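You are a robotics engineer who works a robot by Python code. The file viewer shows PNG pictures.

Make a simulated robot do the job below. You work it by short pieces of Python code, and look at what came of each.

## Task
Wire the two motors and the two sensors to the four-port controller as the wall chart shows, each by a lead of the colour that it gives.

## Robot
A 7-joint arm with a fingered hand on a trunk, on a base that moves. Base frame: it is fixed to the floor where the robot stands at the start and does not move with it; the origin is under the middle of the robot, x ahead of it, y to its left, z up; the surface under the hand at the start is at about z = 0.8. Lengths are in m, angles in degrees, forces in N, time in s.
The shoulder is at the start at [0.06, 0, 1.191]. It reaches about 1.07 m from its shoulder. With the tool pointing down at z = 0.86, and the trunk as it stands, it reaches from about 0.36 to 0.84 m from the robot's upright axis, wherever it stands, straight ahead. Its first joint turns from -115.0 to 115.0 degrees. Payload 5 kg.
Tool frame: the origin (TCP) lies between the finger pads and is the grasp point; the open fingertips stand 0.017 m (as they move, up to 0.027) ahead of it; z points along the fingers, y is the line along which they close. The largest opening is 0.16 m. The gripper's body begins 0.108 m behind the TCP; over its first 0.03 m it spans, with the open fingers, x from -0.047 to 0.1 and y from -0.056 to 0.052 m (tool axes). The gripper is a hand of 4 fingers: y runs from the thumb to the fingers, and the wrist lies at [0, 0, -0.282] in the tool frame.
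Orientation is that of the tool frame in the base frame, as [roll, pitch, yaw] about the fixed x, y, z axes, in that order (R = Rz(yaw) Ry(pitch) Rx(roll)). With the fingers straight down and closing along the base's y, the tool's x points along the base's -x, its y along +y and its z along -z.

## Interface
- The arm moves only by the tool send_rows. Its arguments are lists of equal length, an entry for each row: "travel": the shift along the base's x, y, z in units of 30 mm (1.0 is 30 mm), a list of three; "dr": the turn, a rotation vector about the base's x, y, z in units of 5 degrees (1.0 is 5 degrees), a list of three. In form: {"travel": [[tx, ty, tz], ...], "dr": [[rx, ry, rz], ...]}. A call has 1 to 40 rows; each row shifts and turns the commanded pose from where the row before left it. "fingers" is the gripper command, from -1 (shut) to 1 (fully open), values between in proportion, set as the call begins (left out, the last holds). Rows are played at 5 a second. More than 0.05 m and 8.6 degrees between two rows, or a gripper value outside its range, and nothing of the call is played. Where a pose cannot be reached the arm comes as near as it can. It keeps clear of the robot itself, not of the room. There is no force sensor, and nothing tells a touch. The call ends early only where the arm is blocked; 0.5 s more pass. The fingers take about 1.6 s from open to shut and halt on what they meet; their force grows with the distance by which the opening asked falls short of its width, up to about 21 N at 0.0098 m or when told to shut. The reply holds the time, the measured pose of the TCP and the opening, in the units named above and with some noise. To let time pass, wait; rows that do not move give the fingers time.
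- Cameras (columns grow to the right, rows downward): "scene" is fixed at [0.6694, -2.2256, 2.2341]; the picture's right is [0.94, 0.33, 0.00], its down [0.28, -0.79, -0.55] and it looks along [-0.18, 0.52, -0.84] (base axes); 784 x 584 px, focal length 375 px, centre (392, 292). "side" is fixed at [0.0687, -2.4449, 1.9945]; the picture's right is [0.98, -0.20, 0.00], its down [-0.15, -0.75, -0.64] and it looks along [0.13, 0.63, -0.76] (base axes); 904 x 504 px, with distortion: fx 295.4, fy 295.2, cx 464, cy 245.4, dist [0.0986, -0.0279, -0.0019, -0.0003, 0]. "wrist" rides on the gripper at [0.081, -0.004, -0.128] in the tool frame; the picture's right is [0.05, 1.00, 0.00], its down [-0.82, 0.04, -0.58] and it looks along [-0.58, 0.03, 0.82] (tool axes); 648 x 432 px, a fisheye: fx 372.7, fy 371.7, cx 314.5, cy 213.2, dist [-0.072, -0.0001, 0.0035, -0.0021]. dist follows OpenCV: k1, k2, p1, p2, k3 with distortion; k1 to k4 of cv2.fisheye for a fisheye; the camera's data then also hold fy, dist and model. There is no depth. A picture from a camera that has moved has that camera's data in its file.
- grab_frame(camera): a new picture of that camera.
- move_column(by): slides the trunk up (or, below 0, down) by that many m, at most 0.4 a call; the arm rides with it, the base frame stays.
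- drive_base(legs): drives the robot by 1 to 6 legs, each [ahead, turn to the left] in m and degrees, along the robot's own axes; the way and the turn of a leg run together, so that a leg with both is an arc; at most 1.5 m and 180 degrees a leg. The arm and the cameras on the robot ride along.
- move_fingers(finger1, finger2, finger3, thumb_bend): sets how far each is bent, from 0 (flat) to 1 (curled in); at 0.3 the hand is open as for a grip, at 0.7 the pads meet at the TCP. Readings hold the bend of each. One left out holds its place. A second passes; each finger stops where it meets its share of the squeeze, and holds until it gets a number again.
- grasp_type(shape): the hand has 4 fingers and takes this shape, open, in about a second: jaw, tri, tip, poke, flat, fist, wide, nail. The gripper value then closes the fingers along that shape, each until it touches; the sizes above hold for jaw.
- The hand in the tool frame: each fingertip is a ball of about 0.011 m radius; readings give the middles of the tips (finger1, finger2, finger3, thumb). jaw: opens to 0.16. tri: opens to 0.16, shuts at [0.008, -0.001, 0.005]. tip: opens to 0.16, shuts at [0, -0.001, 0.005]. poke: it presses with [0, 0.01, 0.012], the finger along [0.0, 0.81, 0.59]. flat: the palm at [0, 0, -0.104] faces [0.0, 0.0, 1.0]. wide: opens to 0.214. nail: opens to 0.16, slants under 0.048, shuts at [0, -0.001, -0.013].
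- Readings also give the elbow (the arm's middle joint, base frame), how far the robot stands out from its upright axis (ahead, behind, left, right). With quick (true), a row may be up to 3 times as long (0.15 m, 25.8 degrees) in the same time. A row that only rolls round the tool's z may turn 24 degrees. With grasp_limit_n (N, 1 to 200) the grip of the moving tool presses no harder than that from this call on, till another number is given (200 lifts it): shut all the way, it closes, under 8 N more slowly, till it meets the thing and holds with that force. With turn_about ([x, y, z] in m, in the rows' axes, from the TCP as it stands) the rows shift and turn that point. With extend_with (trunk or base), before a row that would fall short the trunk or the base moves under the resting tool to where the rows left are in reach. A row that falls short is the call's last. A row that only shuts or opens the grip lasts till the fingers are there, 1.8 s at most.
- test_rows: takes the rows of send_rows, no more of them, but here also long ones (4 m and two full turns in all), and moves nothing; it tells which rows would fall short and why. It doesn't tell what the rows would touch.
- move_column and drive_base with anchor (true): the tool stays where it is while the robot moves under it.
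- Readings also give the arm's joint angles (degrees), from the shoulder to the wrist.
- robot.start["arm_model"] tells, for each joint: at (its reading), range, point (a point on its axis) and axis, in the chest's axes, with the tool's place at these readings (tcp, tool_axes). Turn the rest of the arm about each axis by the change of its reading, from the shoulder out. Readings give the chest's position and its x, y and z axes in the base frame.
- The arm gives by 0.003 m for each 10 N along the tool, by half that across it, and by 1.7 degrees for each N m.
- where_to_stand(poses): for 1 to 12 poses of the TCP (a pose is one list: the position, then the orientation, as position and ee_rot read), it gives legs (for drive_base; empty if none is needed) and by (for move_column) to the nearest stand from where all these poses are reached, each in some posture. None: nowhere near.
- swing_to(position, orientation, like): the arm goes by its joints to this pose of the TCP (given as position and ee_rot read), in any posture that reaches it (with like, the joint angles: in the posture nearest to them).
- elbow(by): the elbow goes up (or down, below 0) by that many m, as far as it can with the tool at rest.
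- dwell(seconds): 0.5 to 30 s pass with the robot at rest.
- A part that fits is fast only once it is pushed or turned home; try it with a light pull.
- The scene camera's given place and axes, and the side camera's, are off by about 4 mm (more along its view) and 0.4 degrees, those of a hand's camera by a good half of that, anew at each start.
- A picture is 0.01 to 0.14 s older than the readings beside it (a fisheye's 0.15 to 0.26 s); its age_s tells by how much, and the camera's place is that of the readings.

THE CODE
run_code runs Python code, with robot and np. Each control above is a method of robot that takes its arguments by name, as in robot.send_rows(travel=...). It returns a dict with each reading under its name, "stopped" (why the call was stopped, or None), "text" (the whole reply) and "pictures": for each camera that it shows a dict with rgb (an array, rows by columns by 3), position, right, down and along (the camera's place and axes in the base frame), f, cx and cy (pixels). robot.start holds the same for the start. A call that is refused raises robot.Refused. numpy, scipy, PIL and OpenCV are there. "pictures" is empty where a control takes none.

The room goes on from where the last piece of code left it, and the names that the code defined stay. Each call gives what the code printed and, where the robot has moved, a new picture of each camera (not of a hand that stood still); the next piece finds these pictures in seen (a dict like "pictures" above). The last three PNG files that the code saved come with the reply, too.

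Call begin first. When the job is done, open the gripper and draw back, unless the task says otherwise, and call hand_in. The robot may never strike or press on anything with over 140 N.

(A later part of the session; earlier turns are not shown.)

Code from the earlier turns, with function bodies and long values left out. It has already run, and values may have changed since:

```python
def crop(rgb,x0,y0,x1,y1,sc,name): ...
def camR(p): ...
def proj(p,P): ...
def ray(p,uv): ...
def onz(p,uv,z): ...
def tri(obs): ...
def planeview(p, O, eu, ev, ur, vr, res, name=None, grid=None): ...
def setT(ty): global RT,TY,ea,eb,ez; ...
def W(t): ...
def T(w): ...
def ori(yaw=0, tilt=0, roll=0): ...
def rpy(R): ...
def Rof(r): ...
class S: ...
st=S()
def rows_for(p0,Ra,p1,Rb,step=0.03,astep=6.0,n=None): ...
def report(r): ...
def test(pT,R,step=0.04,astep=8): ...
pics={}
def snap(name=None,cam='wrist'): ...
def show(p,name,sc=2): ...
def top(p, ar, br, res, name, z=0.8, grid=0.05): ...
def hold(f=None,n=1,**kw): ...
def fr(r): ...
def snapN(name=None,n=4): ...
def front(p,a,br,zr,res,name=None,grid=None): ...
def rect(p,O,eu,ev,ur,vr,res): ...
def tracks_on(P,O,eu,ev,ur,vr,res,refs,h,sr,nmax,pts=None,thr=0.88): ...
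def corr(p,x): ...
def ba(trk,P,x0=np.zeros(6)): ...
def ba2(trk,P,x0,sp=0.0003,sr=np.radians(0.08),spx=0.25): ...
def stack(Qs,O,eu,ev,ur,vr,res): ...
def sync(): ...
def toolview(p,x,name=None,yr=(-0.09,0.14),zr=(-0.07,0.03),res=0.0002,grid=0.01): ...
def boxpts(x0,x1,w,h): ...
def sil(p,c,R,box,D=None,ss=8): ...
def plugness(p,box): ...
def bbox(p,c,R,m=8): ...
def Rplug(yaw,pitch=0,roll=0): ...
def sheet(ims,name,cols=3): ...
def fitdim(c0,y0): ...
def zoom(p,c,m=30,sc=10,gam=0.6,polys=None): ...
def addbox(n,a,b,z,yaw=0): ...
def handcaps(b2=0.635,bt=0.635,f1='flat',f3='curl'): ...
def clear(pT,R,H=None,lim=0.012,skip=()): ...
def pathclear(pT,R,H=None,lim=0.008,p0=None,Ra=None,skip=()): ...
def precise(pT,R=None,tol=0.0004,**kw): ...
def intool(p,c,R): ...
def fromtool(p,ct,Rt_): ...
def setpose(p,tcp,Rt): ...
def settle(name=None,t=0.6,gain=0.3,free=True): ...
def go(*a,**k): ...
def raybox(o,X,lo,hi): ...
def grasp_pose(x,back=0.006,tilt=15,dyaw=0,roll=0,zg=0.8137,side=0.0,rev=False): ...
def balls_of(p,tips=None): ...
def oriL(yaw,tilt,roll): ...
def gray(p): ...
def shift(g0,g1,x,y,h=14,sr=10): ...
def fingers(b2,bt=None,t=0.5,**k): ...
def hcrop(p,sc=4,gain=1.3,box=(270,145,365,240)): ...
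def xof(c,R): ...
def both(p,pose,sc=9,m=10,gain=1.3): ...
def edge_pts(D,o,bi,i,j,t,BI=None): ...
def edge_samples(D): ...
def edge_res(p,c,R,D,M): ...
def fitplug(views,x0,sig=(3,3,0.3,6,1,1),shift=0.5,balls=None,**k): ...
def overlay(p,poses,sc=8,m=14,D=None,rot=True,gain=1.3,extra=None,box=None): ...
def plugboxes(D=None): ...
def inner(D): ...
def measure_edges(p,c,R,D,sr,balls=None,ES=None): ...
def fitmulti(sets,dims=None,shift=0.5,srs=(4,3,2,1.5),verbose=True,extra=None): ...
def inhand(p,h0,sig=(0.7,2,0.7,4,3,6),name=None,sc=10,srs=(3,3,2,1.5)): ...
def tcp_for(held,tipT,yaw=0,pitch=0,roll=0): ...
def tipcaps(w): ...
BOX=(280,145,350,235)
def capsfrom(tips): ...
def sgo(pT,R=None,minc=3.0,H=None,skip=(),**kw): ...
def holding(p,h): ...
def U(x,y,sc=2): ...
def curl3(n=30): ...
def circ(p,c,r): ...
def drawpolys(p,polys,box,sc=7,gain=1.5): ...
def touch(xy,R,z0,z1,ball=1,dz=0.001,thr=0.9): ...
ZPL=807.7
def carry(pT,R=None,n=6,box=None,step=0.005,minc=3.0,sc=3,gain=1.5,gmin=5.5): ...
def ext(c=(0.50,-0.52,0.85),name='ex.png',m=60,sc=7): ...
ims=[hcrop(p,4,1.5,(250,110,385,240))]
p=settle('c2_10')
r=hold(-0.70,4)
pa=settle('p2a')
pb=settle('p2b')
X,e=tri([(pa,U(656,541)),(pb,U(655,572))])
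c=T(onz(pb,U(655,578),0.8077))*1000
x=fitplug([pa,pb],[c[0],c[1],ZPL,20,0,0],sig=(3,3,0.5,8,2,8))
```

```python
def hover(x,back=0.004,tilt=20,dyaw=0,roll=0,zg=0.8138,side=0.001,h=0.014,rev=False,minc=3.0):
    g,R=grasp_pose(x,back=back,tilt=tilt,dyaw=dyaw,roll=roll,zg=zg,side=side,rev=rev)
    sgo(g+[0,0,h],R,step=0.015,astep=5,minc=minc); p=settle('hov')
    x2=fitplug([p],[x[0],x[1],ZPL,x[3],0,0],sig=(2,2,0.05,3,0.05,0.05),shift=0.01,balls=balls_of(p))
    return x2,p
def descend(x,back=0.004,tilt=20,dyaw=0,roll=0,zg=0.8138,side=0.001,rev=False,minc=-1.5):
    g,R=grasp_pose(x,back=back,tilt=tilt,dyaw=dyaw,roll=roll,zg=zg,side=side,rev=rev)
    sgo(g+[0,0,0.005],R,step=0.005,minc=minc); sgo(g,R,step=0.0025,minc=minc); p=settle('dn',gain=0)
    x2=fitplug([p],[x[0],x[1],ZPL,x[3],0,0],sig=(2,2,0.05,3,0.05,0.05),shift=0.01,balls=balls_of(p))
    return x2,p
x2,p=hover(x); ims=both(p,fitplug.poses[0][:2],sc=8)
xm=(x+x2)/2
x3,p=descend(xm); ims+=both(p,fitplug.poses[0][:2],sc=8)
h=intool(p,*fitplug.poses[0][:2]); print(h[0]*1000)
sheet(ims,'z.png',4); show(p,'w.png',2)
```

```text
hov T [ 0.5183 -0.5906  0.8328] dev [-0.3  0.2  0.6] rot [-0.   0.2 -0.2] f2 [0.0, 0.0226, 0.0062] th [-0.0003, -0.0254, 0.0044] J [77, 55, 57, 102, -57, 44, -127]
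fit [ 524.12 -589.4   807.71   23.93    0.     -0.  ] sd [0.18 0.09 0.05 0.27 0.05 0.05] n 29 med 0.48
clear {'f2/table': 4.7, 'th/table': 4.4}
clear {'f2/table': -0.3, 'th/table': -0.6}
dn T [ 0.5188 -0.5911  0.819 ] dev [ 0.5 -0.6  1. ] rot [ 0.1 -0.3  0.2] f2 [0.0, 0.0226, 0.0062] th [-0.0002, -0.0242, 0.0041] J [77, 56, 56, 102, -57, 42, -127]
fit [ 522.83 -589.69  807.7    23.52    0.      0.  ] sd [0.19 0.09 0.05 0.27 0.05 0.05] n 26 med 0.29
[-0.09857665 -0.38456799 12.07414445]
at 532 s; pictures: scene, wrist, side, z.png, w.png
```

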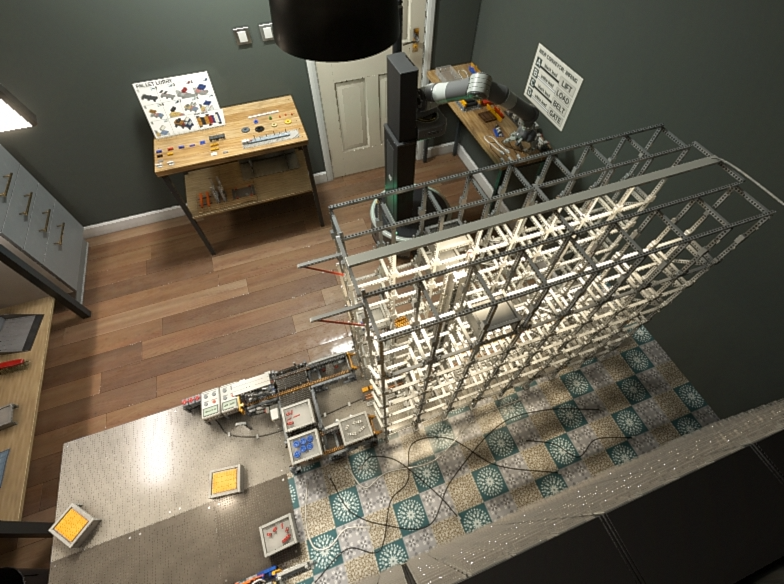

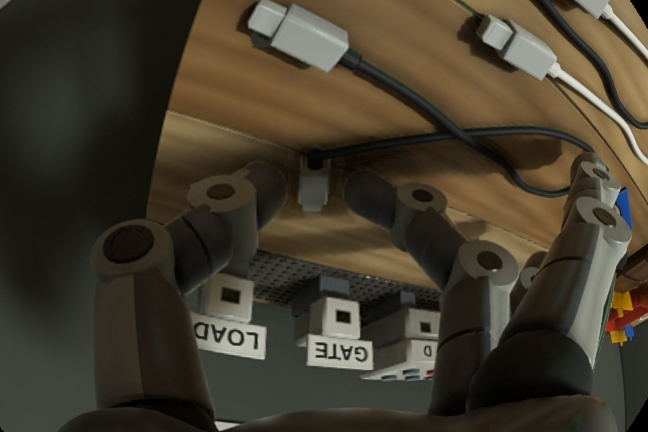

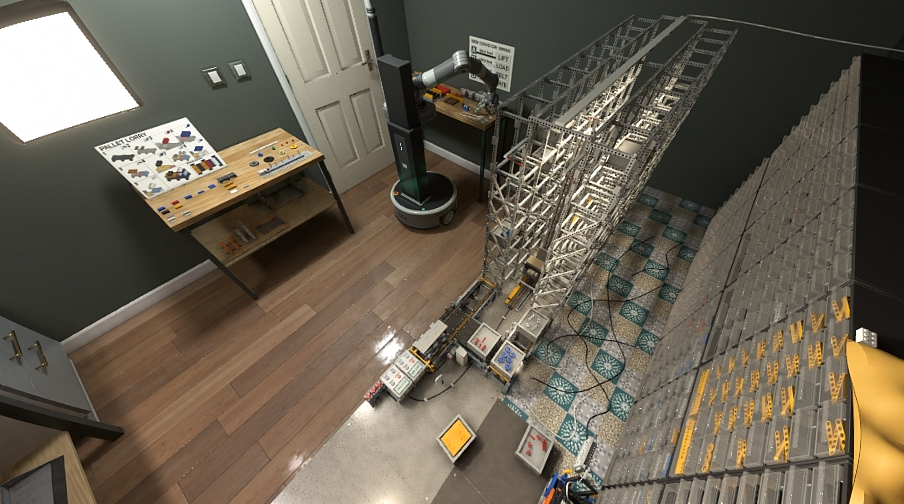

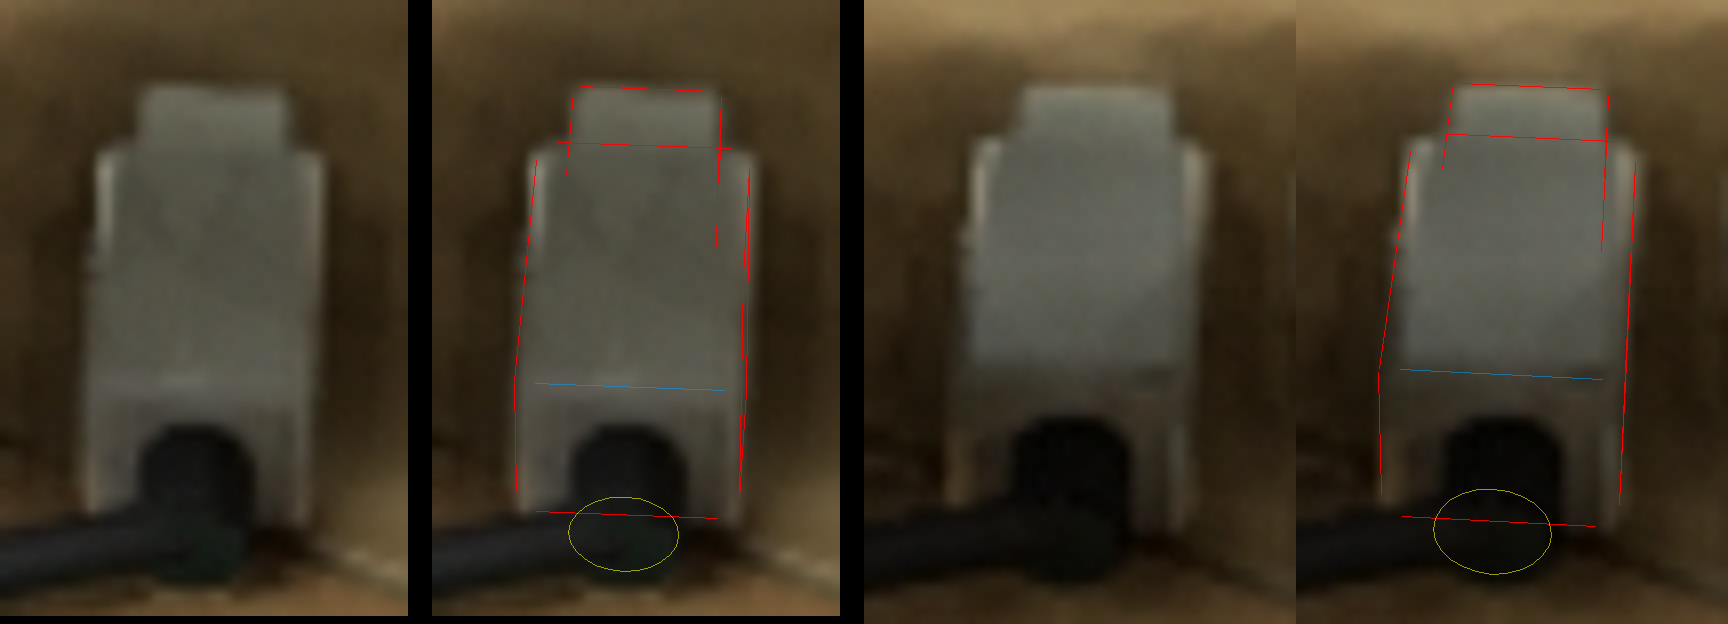

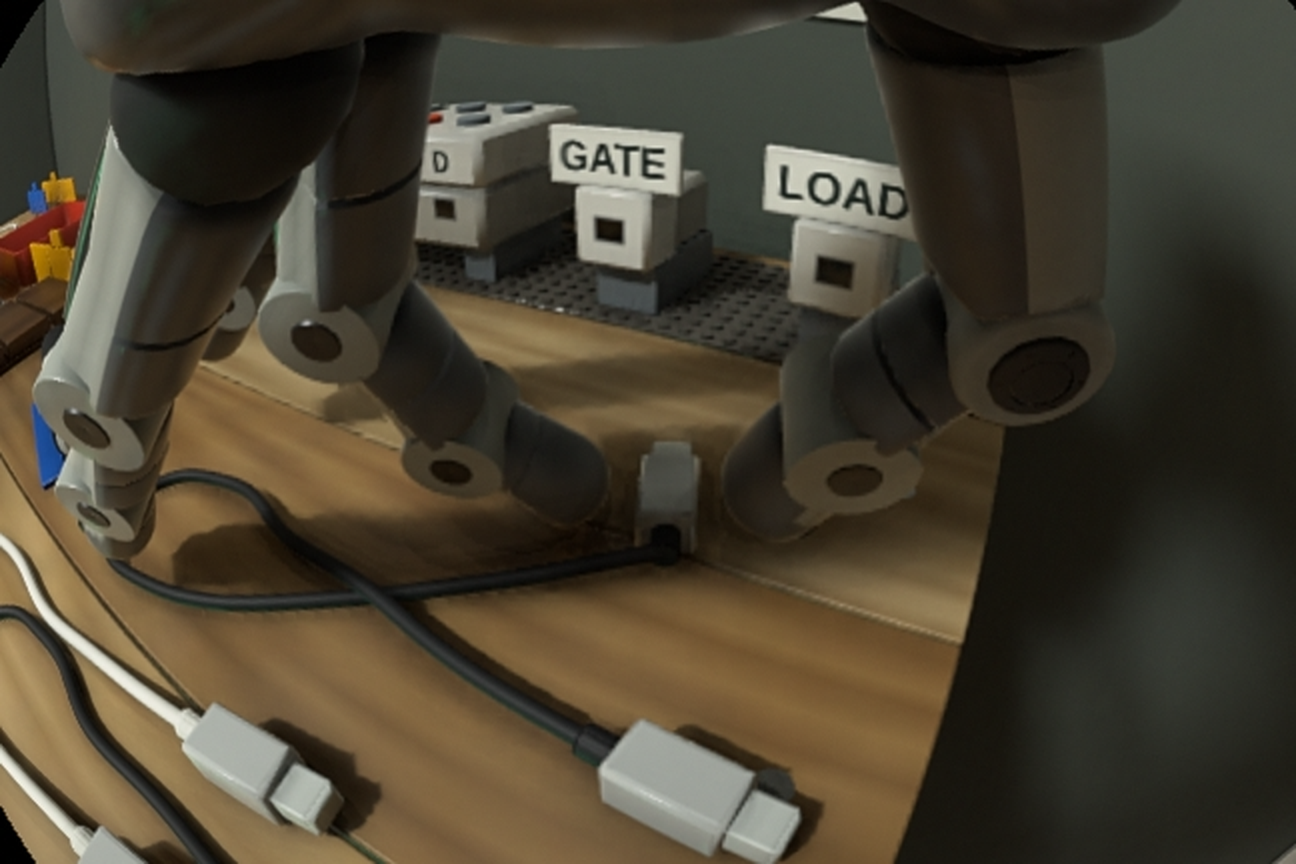

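```python
h0=h
r=hold(-0.96,3,grasp_limit_n=8); fr(r)
ims=[hcrop(snap(),5,1.8,BOX)]
for i in range(3):
    r=robot.move_fingers(finger1=0,finger3=0); st.last=r
fr(r); ims.append(hcrop(snap(),5,1.8,BOX))
ims+=carry(T(st.p)+[0,0,0.015],n=2,box=BOX,sc=5,step=0.004,minc=-2,gain=1.8)
p=settle('g1'); h1=inhand(p,h0,name='z.png')
sheet(ims,'s.png',4); show(p,'w.png',2)
```

```text
w 0.009 bend [0.2, 0.69, 0.19, 0.67] tips [[0.0294, 0.1031, 0.0], [0.0005, 0.0113, 0.0057], [-0.0302, 0.104, 0.0018], [-0.0008, -0.0182, 0.0046]] None
w 0.1312 bend [0.03, 0.69, 0.0, 0.67] tips [[0.0296, 0.1238, -0.0141], [0.0005, 0.0113, 0.0057], [-0.0299, 0.1264, -0.0166], [-0.0008, -0.0182, 0.0046]] None
clear {'f2/table': 0.1, 'f1/table': 8.0, 'th/table': -0.8}
LOST?
gaps [np.float64(-0.3)] [0.     0.0063 0.0028] [ 0.0005 -0.0174  0.0027]
g1 T [ 0.5185 -0.5907  0.8253] dev [ 0.1  0.2 -1.3] rot [ 0.2 -0.1  0.1] f2 [0.0, 0.0063, 0.0028] th [-0.0005, -0.0167, 0.0035] J [77, 55, 57, 102, -57, 43, -127]
fit [ 522.91 -589.88  814.42   25.28    1.5    -0.5 ] sd [0.53 0.7  0.5  3.52 1.86 4.78] n 4 med 0.09
in tool mm [-0.26 -1.08 11.74] yaw,pitch,roll vs hand [  1.4 -18.7  -0.1]
at 538 s; pictures: scene, wrist, side, z.png, s.png, w.png
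```

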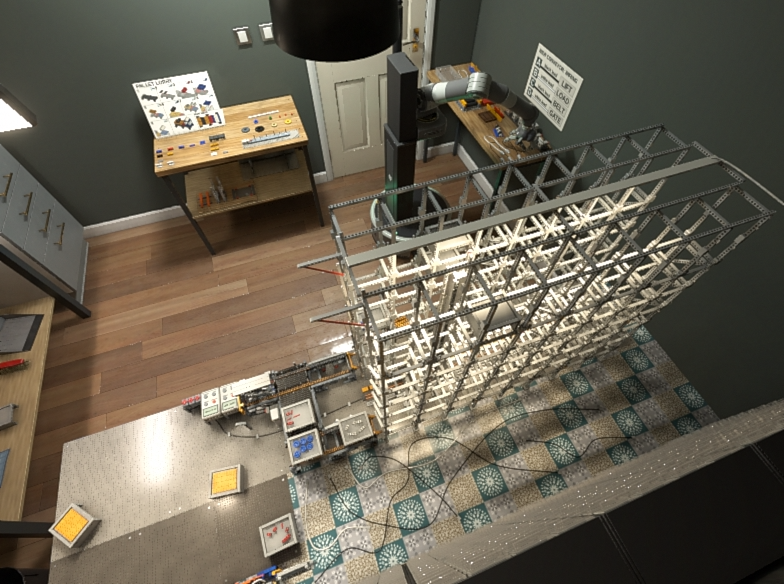

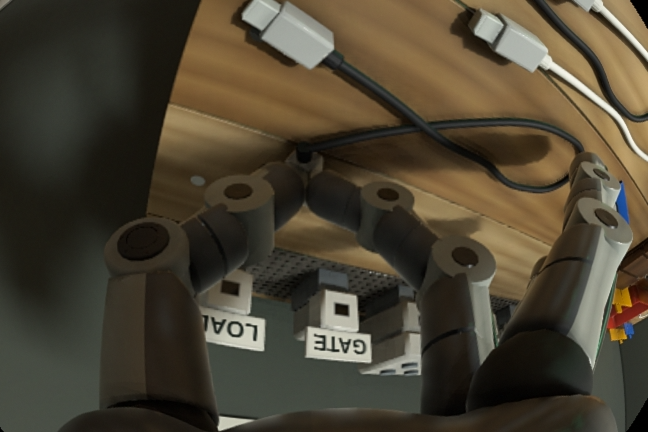

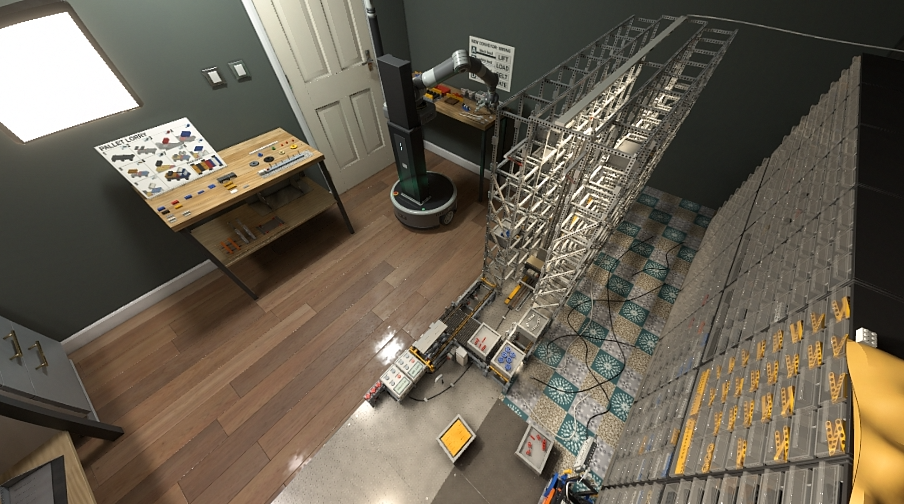

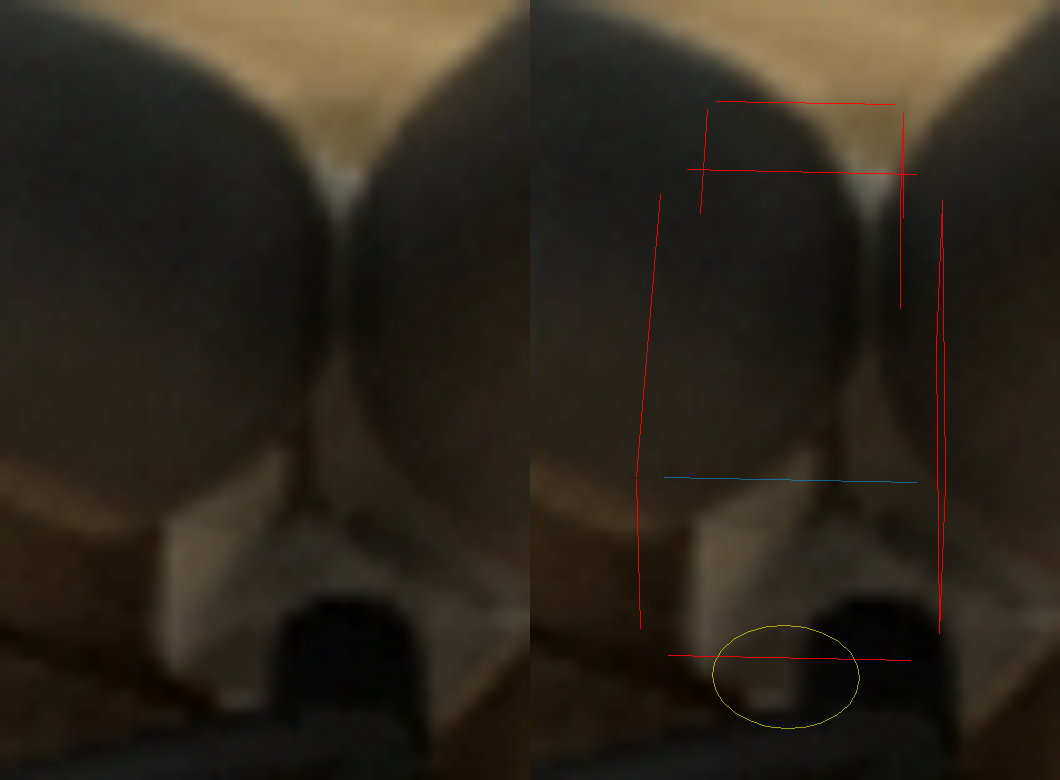

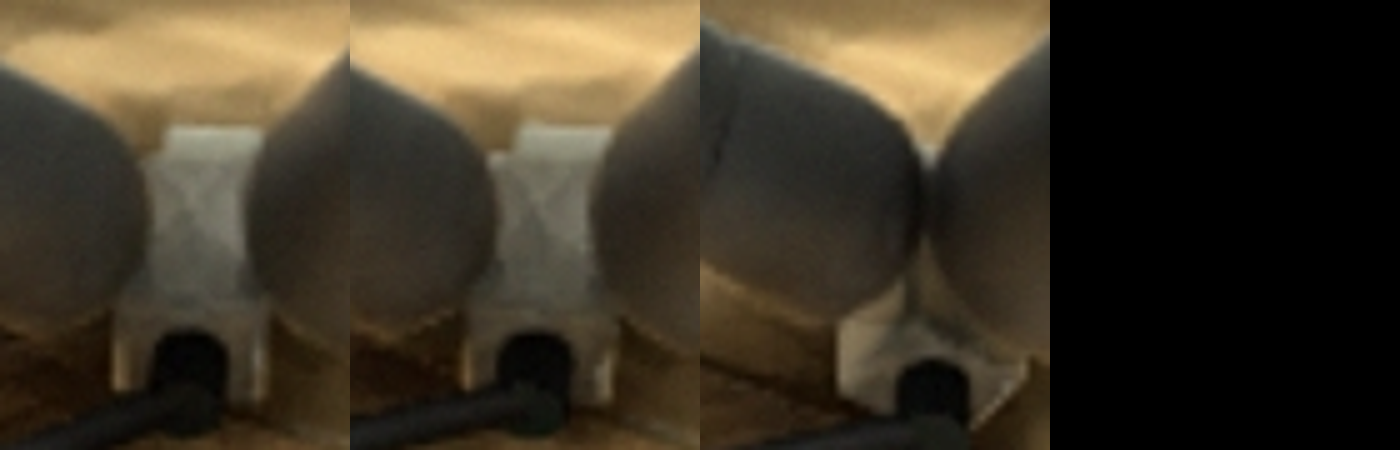

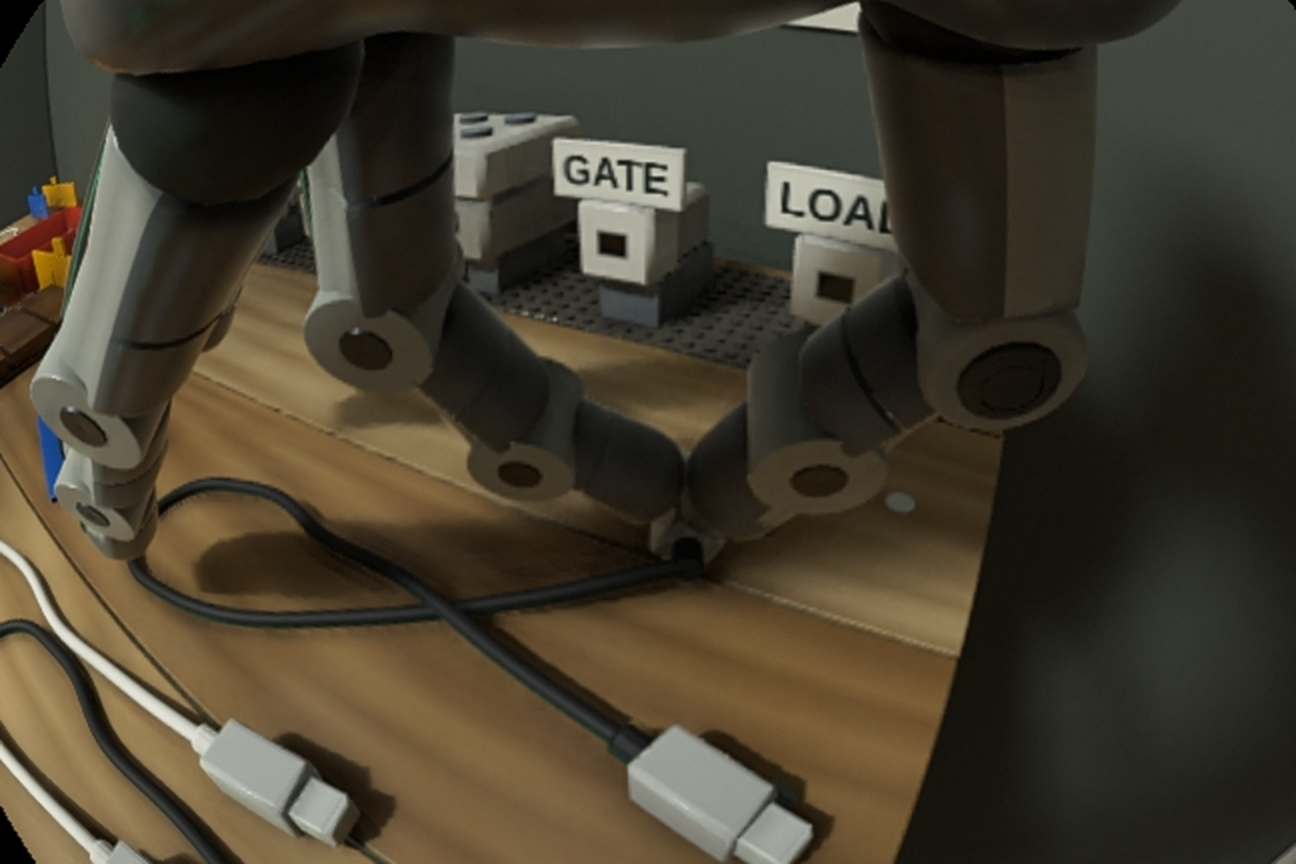

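```python
ims=[]
for k in range(3):
    go(T(st.p)+[0,0,0.002],step=0.001); ims.append(hcrop(snap(),5,1.8,BOX))
go(T(st.p)+[0,0,0.006],step=0.003)
r=robot.grasp_type(shape='nail'); st.last=r; fr(r)
r=hold(-0.70,4); fr(r)
p=settle('n0'); ims.append(hcrop(p,5,1.8,BOX)); sheet(ims,'s.png',4); show(p,'w.png',2)
x=fitplug([p],[523,-590.5,ZPL,23.6,0,0],sig=(3,3,0.05,6,0.05,0.05),shift=0.01); sheet(both(p,fitplug.poses[0][:2],sc=9),'z.png',2)
```

```text
w 0.1596 bend [0.01, 0.31, 0.01, 0.31] tips [[0.0305, 0.1259, -0.0154], [0.0, 0.0874, 0.0074], [-0.0302, 0.1251, -0.0147], [0.0002, -0.0888, 0.0054]] None
w 0.0239 bend [0.03, 0.7, 0.02, 0.54] tips [[0.0298, 0.1219, -0.0125], [-0.0003, 0.0223, -0.0127], [-0.0302, 0.1251, -0.0147], [0.0005, -0.0249, -0.0144]] None
n0 T [ 0.5189 -0.5907  0.8373] dev [ 0.8 -0.  -0.7] rot [ 0.1 -0.1  0.1] f2 [-0.0003, 0.0223, -0.0127] th [0.0005, -0.0249, -0.0144] J [78, 54, 58, 102, -56, 44, -128]
fit [ 522.96 -592.91  807.7    30.17   -0.      0.  ] sd [0.18 0.11 0.05 0.32 0.05 0.05] n 19 med 0.24
at 547 s; pictures: scene, wrist, side, s.png, w.png, z.png
```

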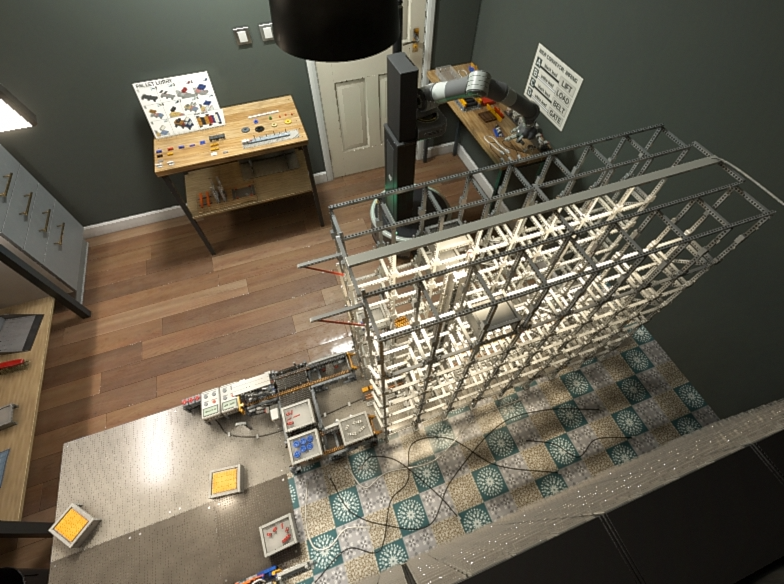

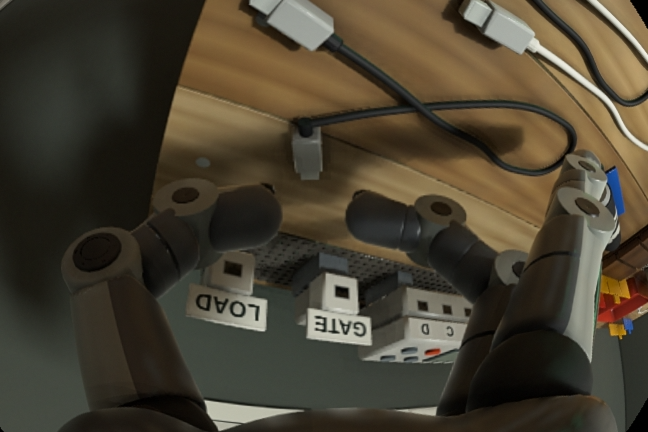

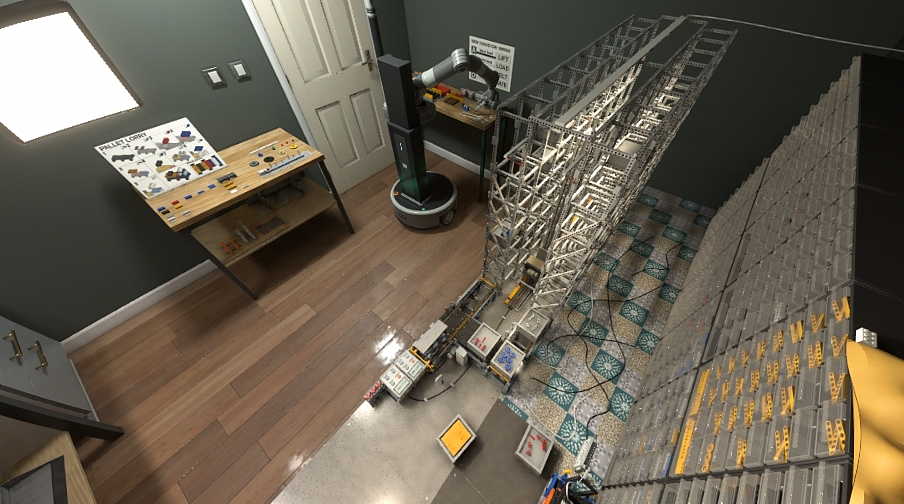

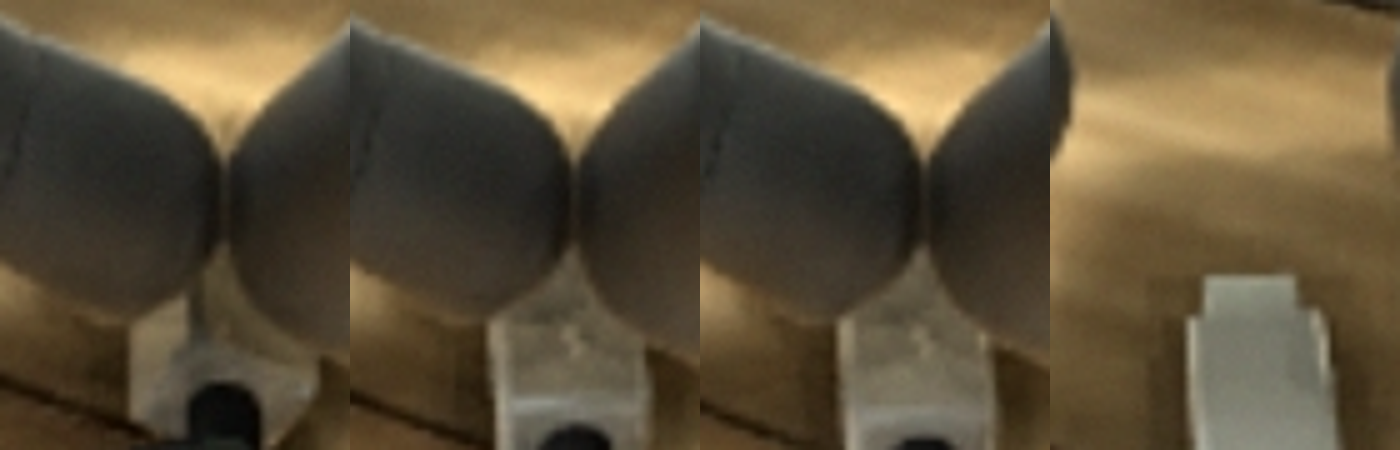

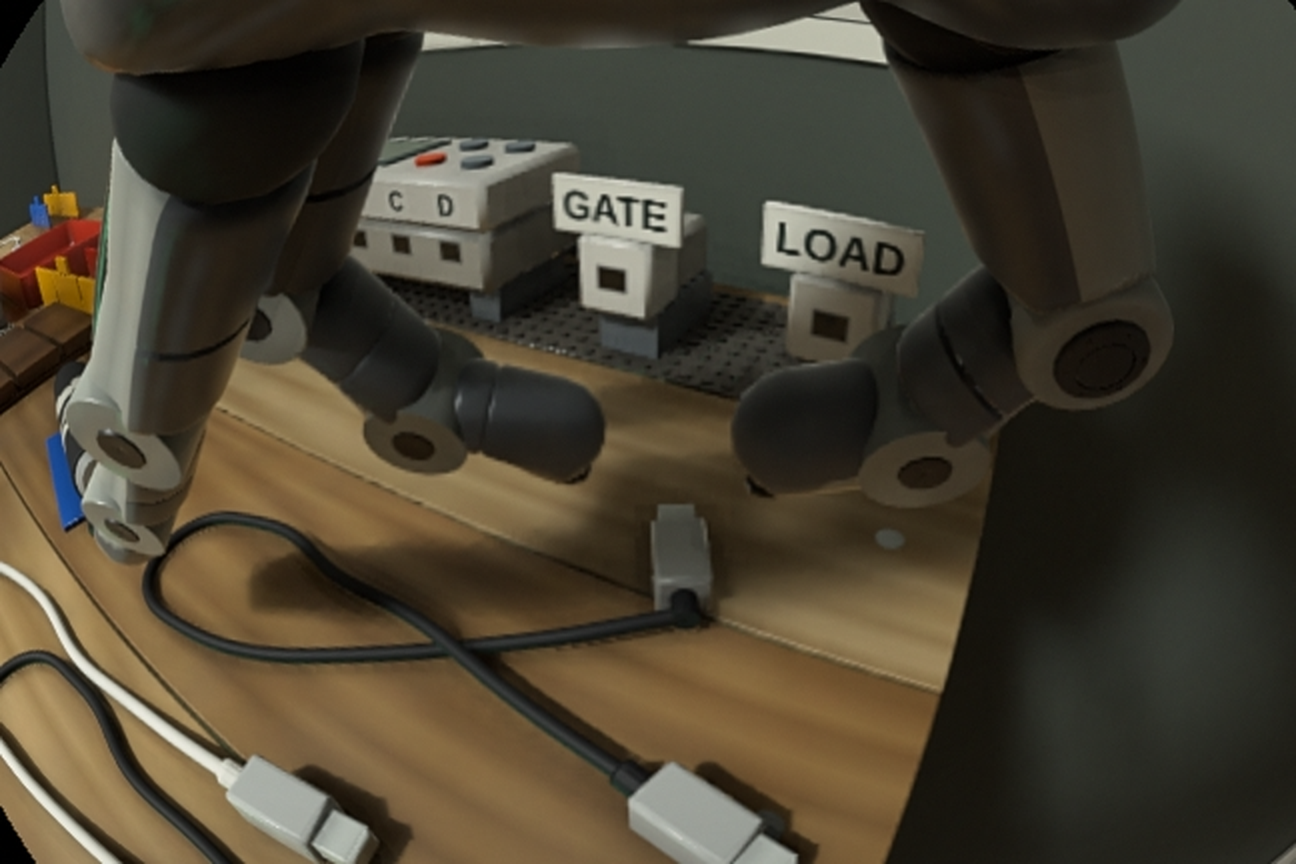

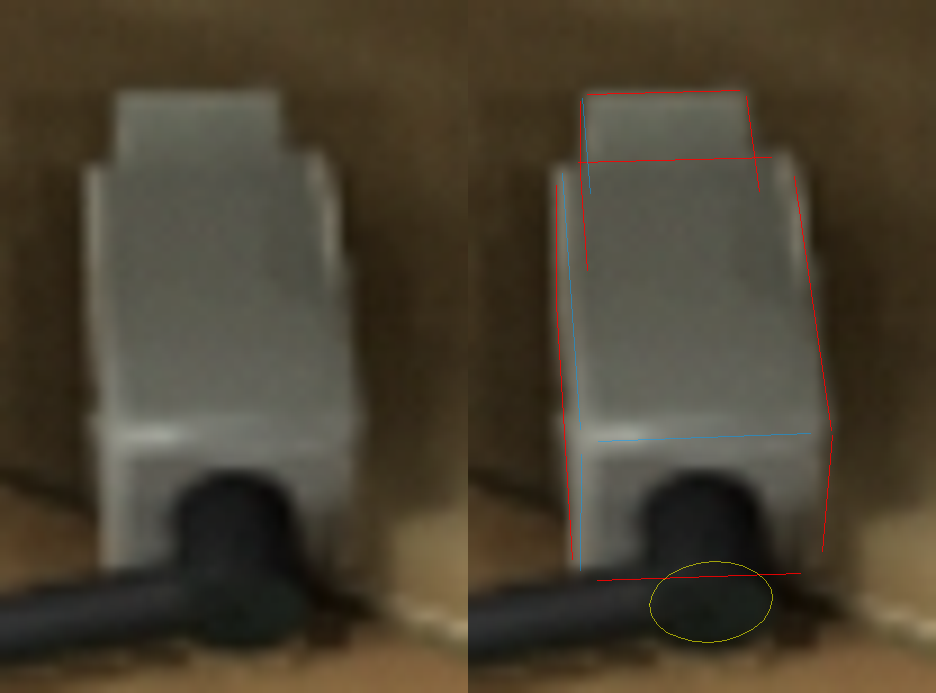

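```python
def nail_pose(x,z,back=0.002,tilt=0,dyaw=0,roll=0,side=0.0004,rev=False):
    Rp=Rplug(x[3]); g=T(W(np.array(x[:3])/1000)+Rp@np.array([-back,side,0])); g[2]=z
    R=ori(x[3]+dyaw+(180 if rev else 0),tilt,roll)
    return g-T(R@np.array([0,0,-0.0135])),R
g,R=nail_pose(x,0.835,roll=1)
print(test(g,R))
go(g,R,step=0.01,astep=4); p=settle('n1')
x2=fitplug([pics['n0'],p],[x[0],x[1],ZPL,x[3],0,0],sig=(2,2,0.05,3,0.05,0.05))
ims=[]
for z in (0.822,0.818,0.816,0.8145):
    g,R=nail_pose(x2,z,roll=1); go(g,R,step=0.004); p=settle('n2',gain=0.2 if z>0.817 else 0); ims.append(hcrop(p,4,1.8,(250,160,385,260))); print(st.last['fingertips'])
sheet(ims,'s.png',2); show(p,'w.png',2)
```

```text
every row is in reach
fingertips at the last pose, as now bent (base frame): [[0.654, -0.114, 0.836], [0.758, -0.121, 0.834], [0.672, -0.057, 0.839], [0.802, -0.138, 0.835]]
n1 T [ 0.5213 -0.5927  0.8216] dev [0.7 1.4 0.1] rot [-0.  -0.1  0.1] f2 [-0.0003, 0.0223, -0.0127] th [0.0005, -0.0249, -0.0144] J [60, 55, 48, 89, -64, 68, -137]
fit [ 523.58 -592.51  807.7    29.73    0.      0.  ] sd [0.43 0.37 0.05 0.19 0.05 0.05] n 50 med 0.35
n2 T [ 0.5219 -0.5934  0.8087] dev [ 0.7 -1.   0.4] rot [-0.2 -0.   0.1] f2 [-0.0003, 0.0223, -0.0127] th [0.0005, -0.0249, -0.0144] J [60, 56, 47, 88, -64, 67, -136]
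[[0.0298, 0.1219, -0.0125], [-0.0003, 0.0223, -0.0127], [-0.0302, 0.1251, -0.0147], [0.0005, -0.0249, -0.0144]]
n2 T [ 0.5219 -0.5933  0.8052] dev [ 0.7 -0.8  1.3] rot [-0.1  0.   0.1] f2 [-0.0003, 0.0223, -0.0127] th [0.0005, -0.0249, -0.0144] J [60, 57, 47, 88, -64, 67, -135]
[[0.0298, 0.1219, -0.0125], [-0.0003, 0.0223, -0.0127], [-0.0302, 0.1251, -0.0147], [0.0005, -0.0249, -0.0144]]
n2 T [ 0.5216 -0.5931  0.8024] dev [ 0.1 -0.3 -0.3] rot [-0.1  0.   0.1] f2 [-0.0003, 0.0223, -0.0127] th [0.0005, -0.0249, -0.0144] J [59, 57, 47, 88, -64, 66, -135]
[[0.0298, 0.1219, -0.0125], [-0.0003, 0.0223, -0.0127], [-0.0302, 0.1251, -0.0147], [0.0005, -0.0249, -0.0144]]
n2 T [ 0.522  -0.5925  0.8013] dev [0.9 0.8 0.7] rot [-0.1 -0.   0.1] f2 [-0.0003, 0.0223, -0.0127] th [0.0005, -0.0249, -0.0144] J [59, 57, 47, 88, -64, 66, -135]
[[0.0298, 0.1219, -0.0125], [-0.0003, 0.0223, -0.0127], [-0.0302, 0.1251, -0.0147], [0.0005, -0.0249, -0.0144]]
at 554 s; pictures: scene, wrist, side, s.png, w.png
```

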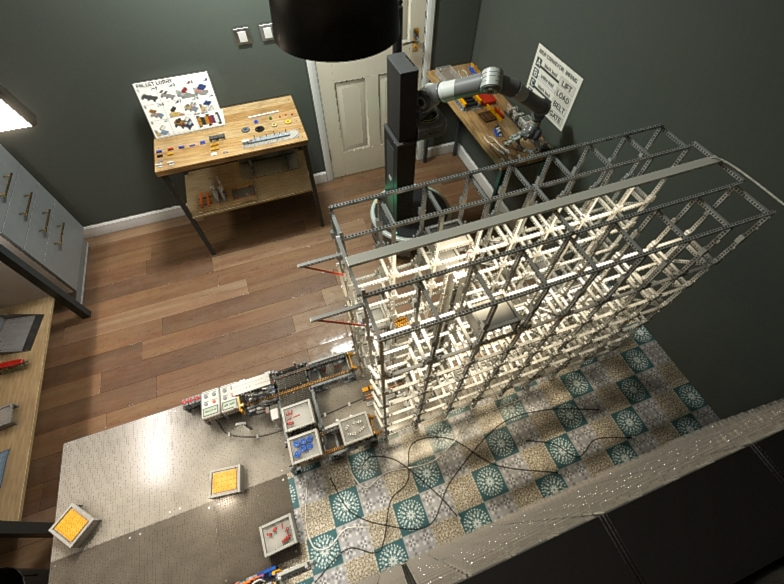

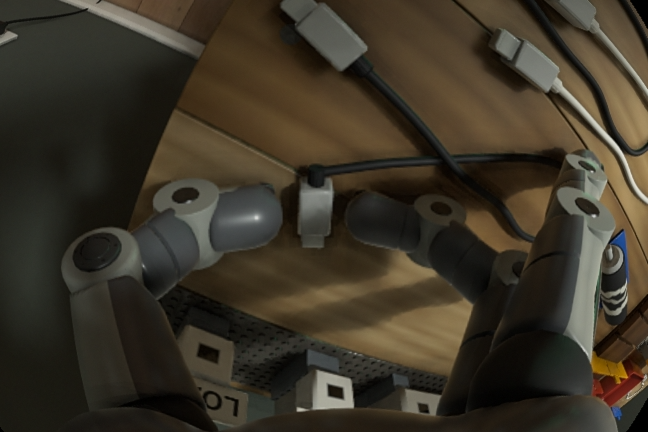

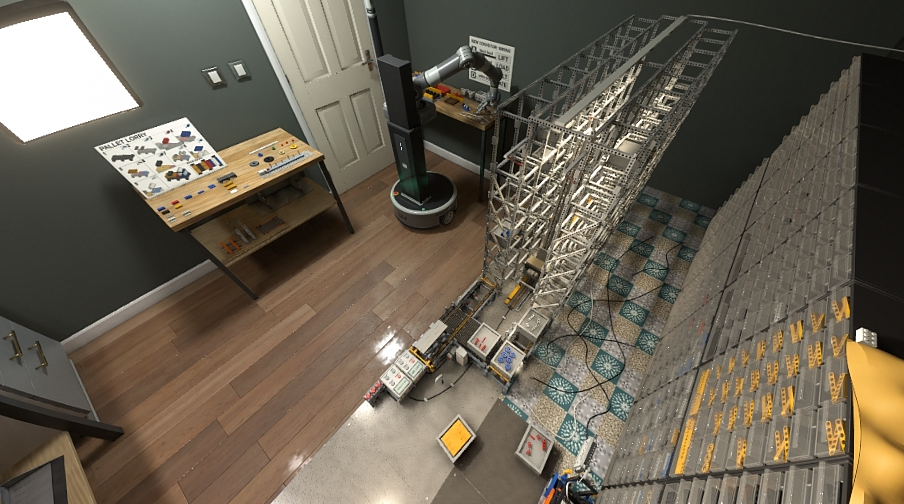

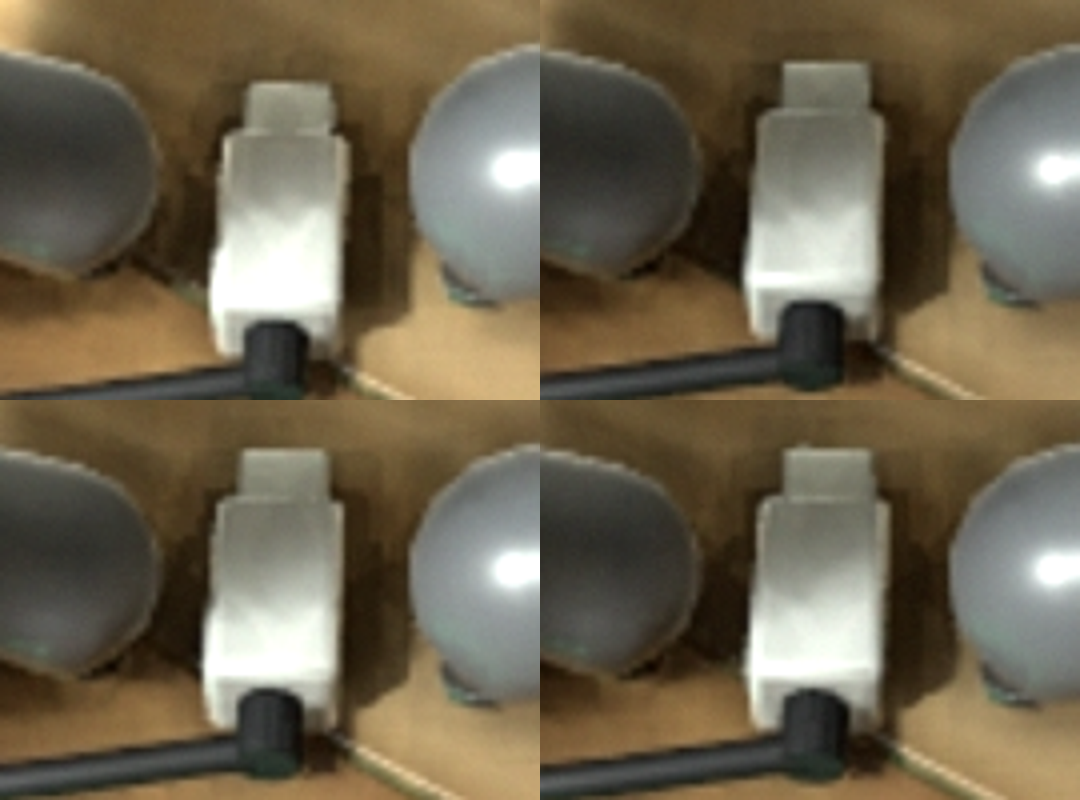

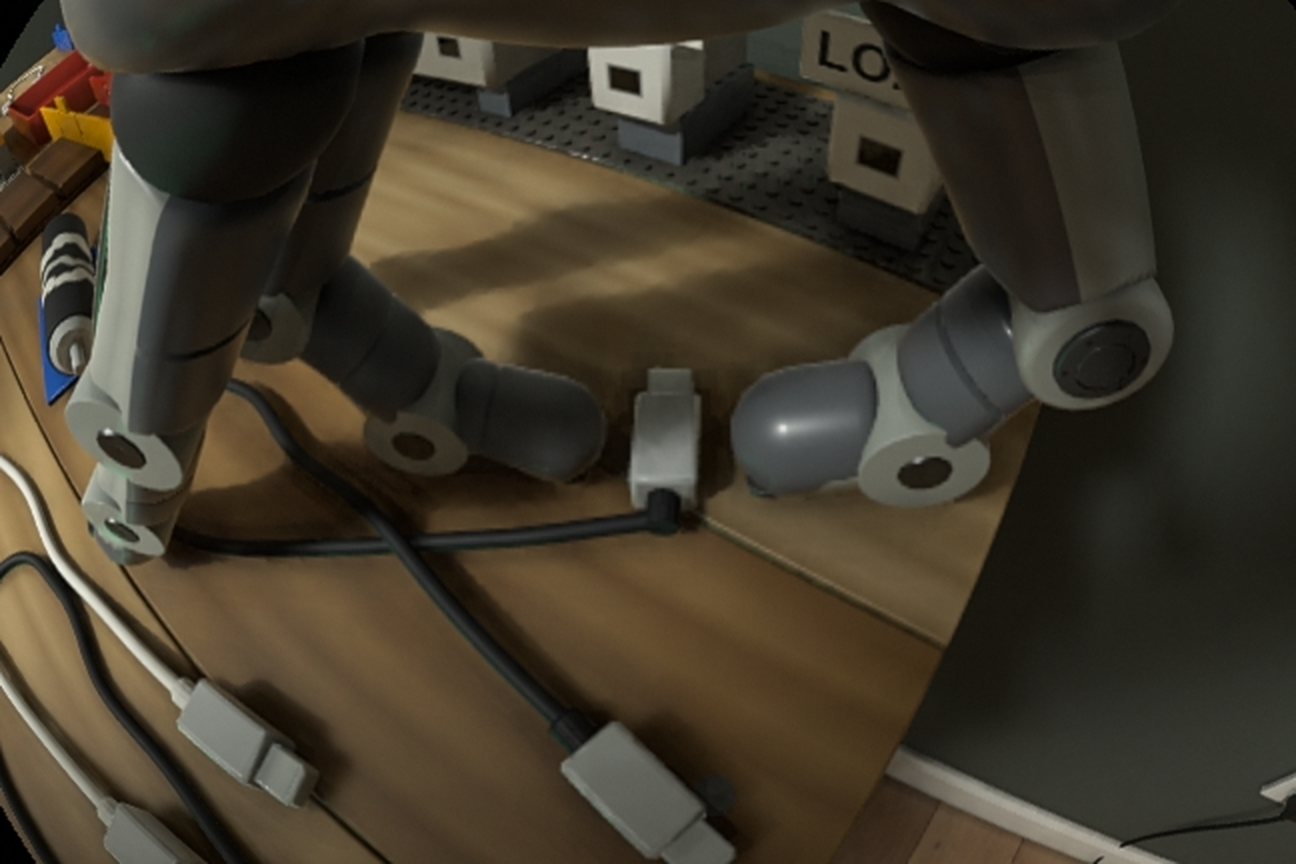

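```python
NB=(250,160,385,260)
h0=intool(p,W(np.array(x2[:3])/1000),Rplug(x2[3])); print(h0[0]*1000)
r=hold(-1,1,grasp_limit_n=5); fr(r); ims=[hcrop(snap(),4,1.8,NB)]
r=hold(None,3); fr(r); ims.append(hcrop(snap(),4,1.8,NB))
r=go(T(st.p)+[0,0,0.008],step=0.008); fr(r); ims.append(hcrop(snap(),4,1.8,NB))
r=go(T(st.p)+[0,0,0.008],step=0.008); fr(r); p=settle('n3'); ims.append(hcrop(p,4,1.8,NB))
sheet(ims,'s.png',2); show(p,'w.png',2)
```

```text
[-1.40455679 -0.68436178 -6.37639487]
w 0.0086 bend [0.07, 0.73, 0.1, 0.58] tips [[0.0302, 0.1169, -0.0083], [0.0001, 0.0139, -0.0115], [-0.0305, 0.115, -0.0081], [-0.0001, -0.0184, -0.0142]] None
w 0.0082 bend [0.11, 0.73, 0.17, 0.58] tips [[0.03, 0.1131, -0.0045], [0.0001, 0.0139, -0.0115], [-0.0296, 0.1065, -0.0019], [-0.0001, -0.0184, -0.0142]] None
w 0.0081 bend [0.12, 0.73, 0.22, 0.58] tips [[0.0297, 0.111, -0.0041], [0.0001, 0.0139, -0.0115], [-0.0297, 0.1015, 0.002], [-0.0001, -0.0184, -0.0142]] None
w 0.0081 bend [0.12, 0.73, 0.22, 0.58] tips [[0.0297, 0.111, -0.0041], [0.0001, 0.0139, -0.0115], [-0.0301, 0.0992, 0.0021], [-0.0001, -0.0184, -0.0142]] None
n3 T [ 0.5217 -0.5928  0.8164] dev [ 0.4  0.4 -1.2] rot [0.1 0.  0.1] f2 [0.0001, 0.0139, -0.0115] th [-0.0001, -0.0184, -0.0142] J [60, 56, 47, 88, -64, 68, -136]
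at 559 s; pictures: scene, wrist, side, s.png, w.png
```

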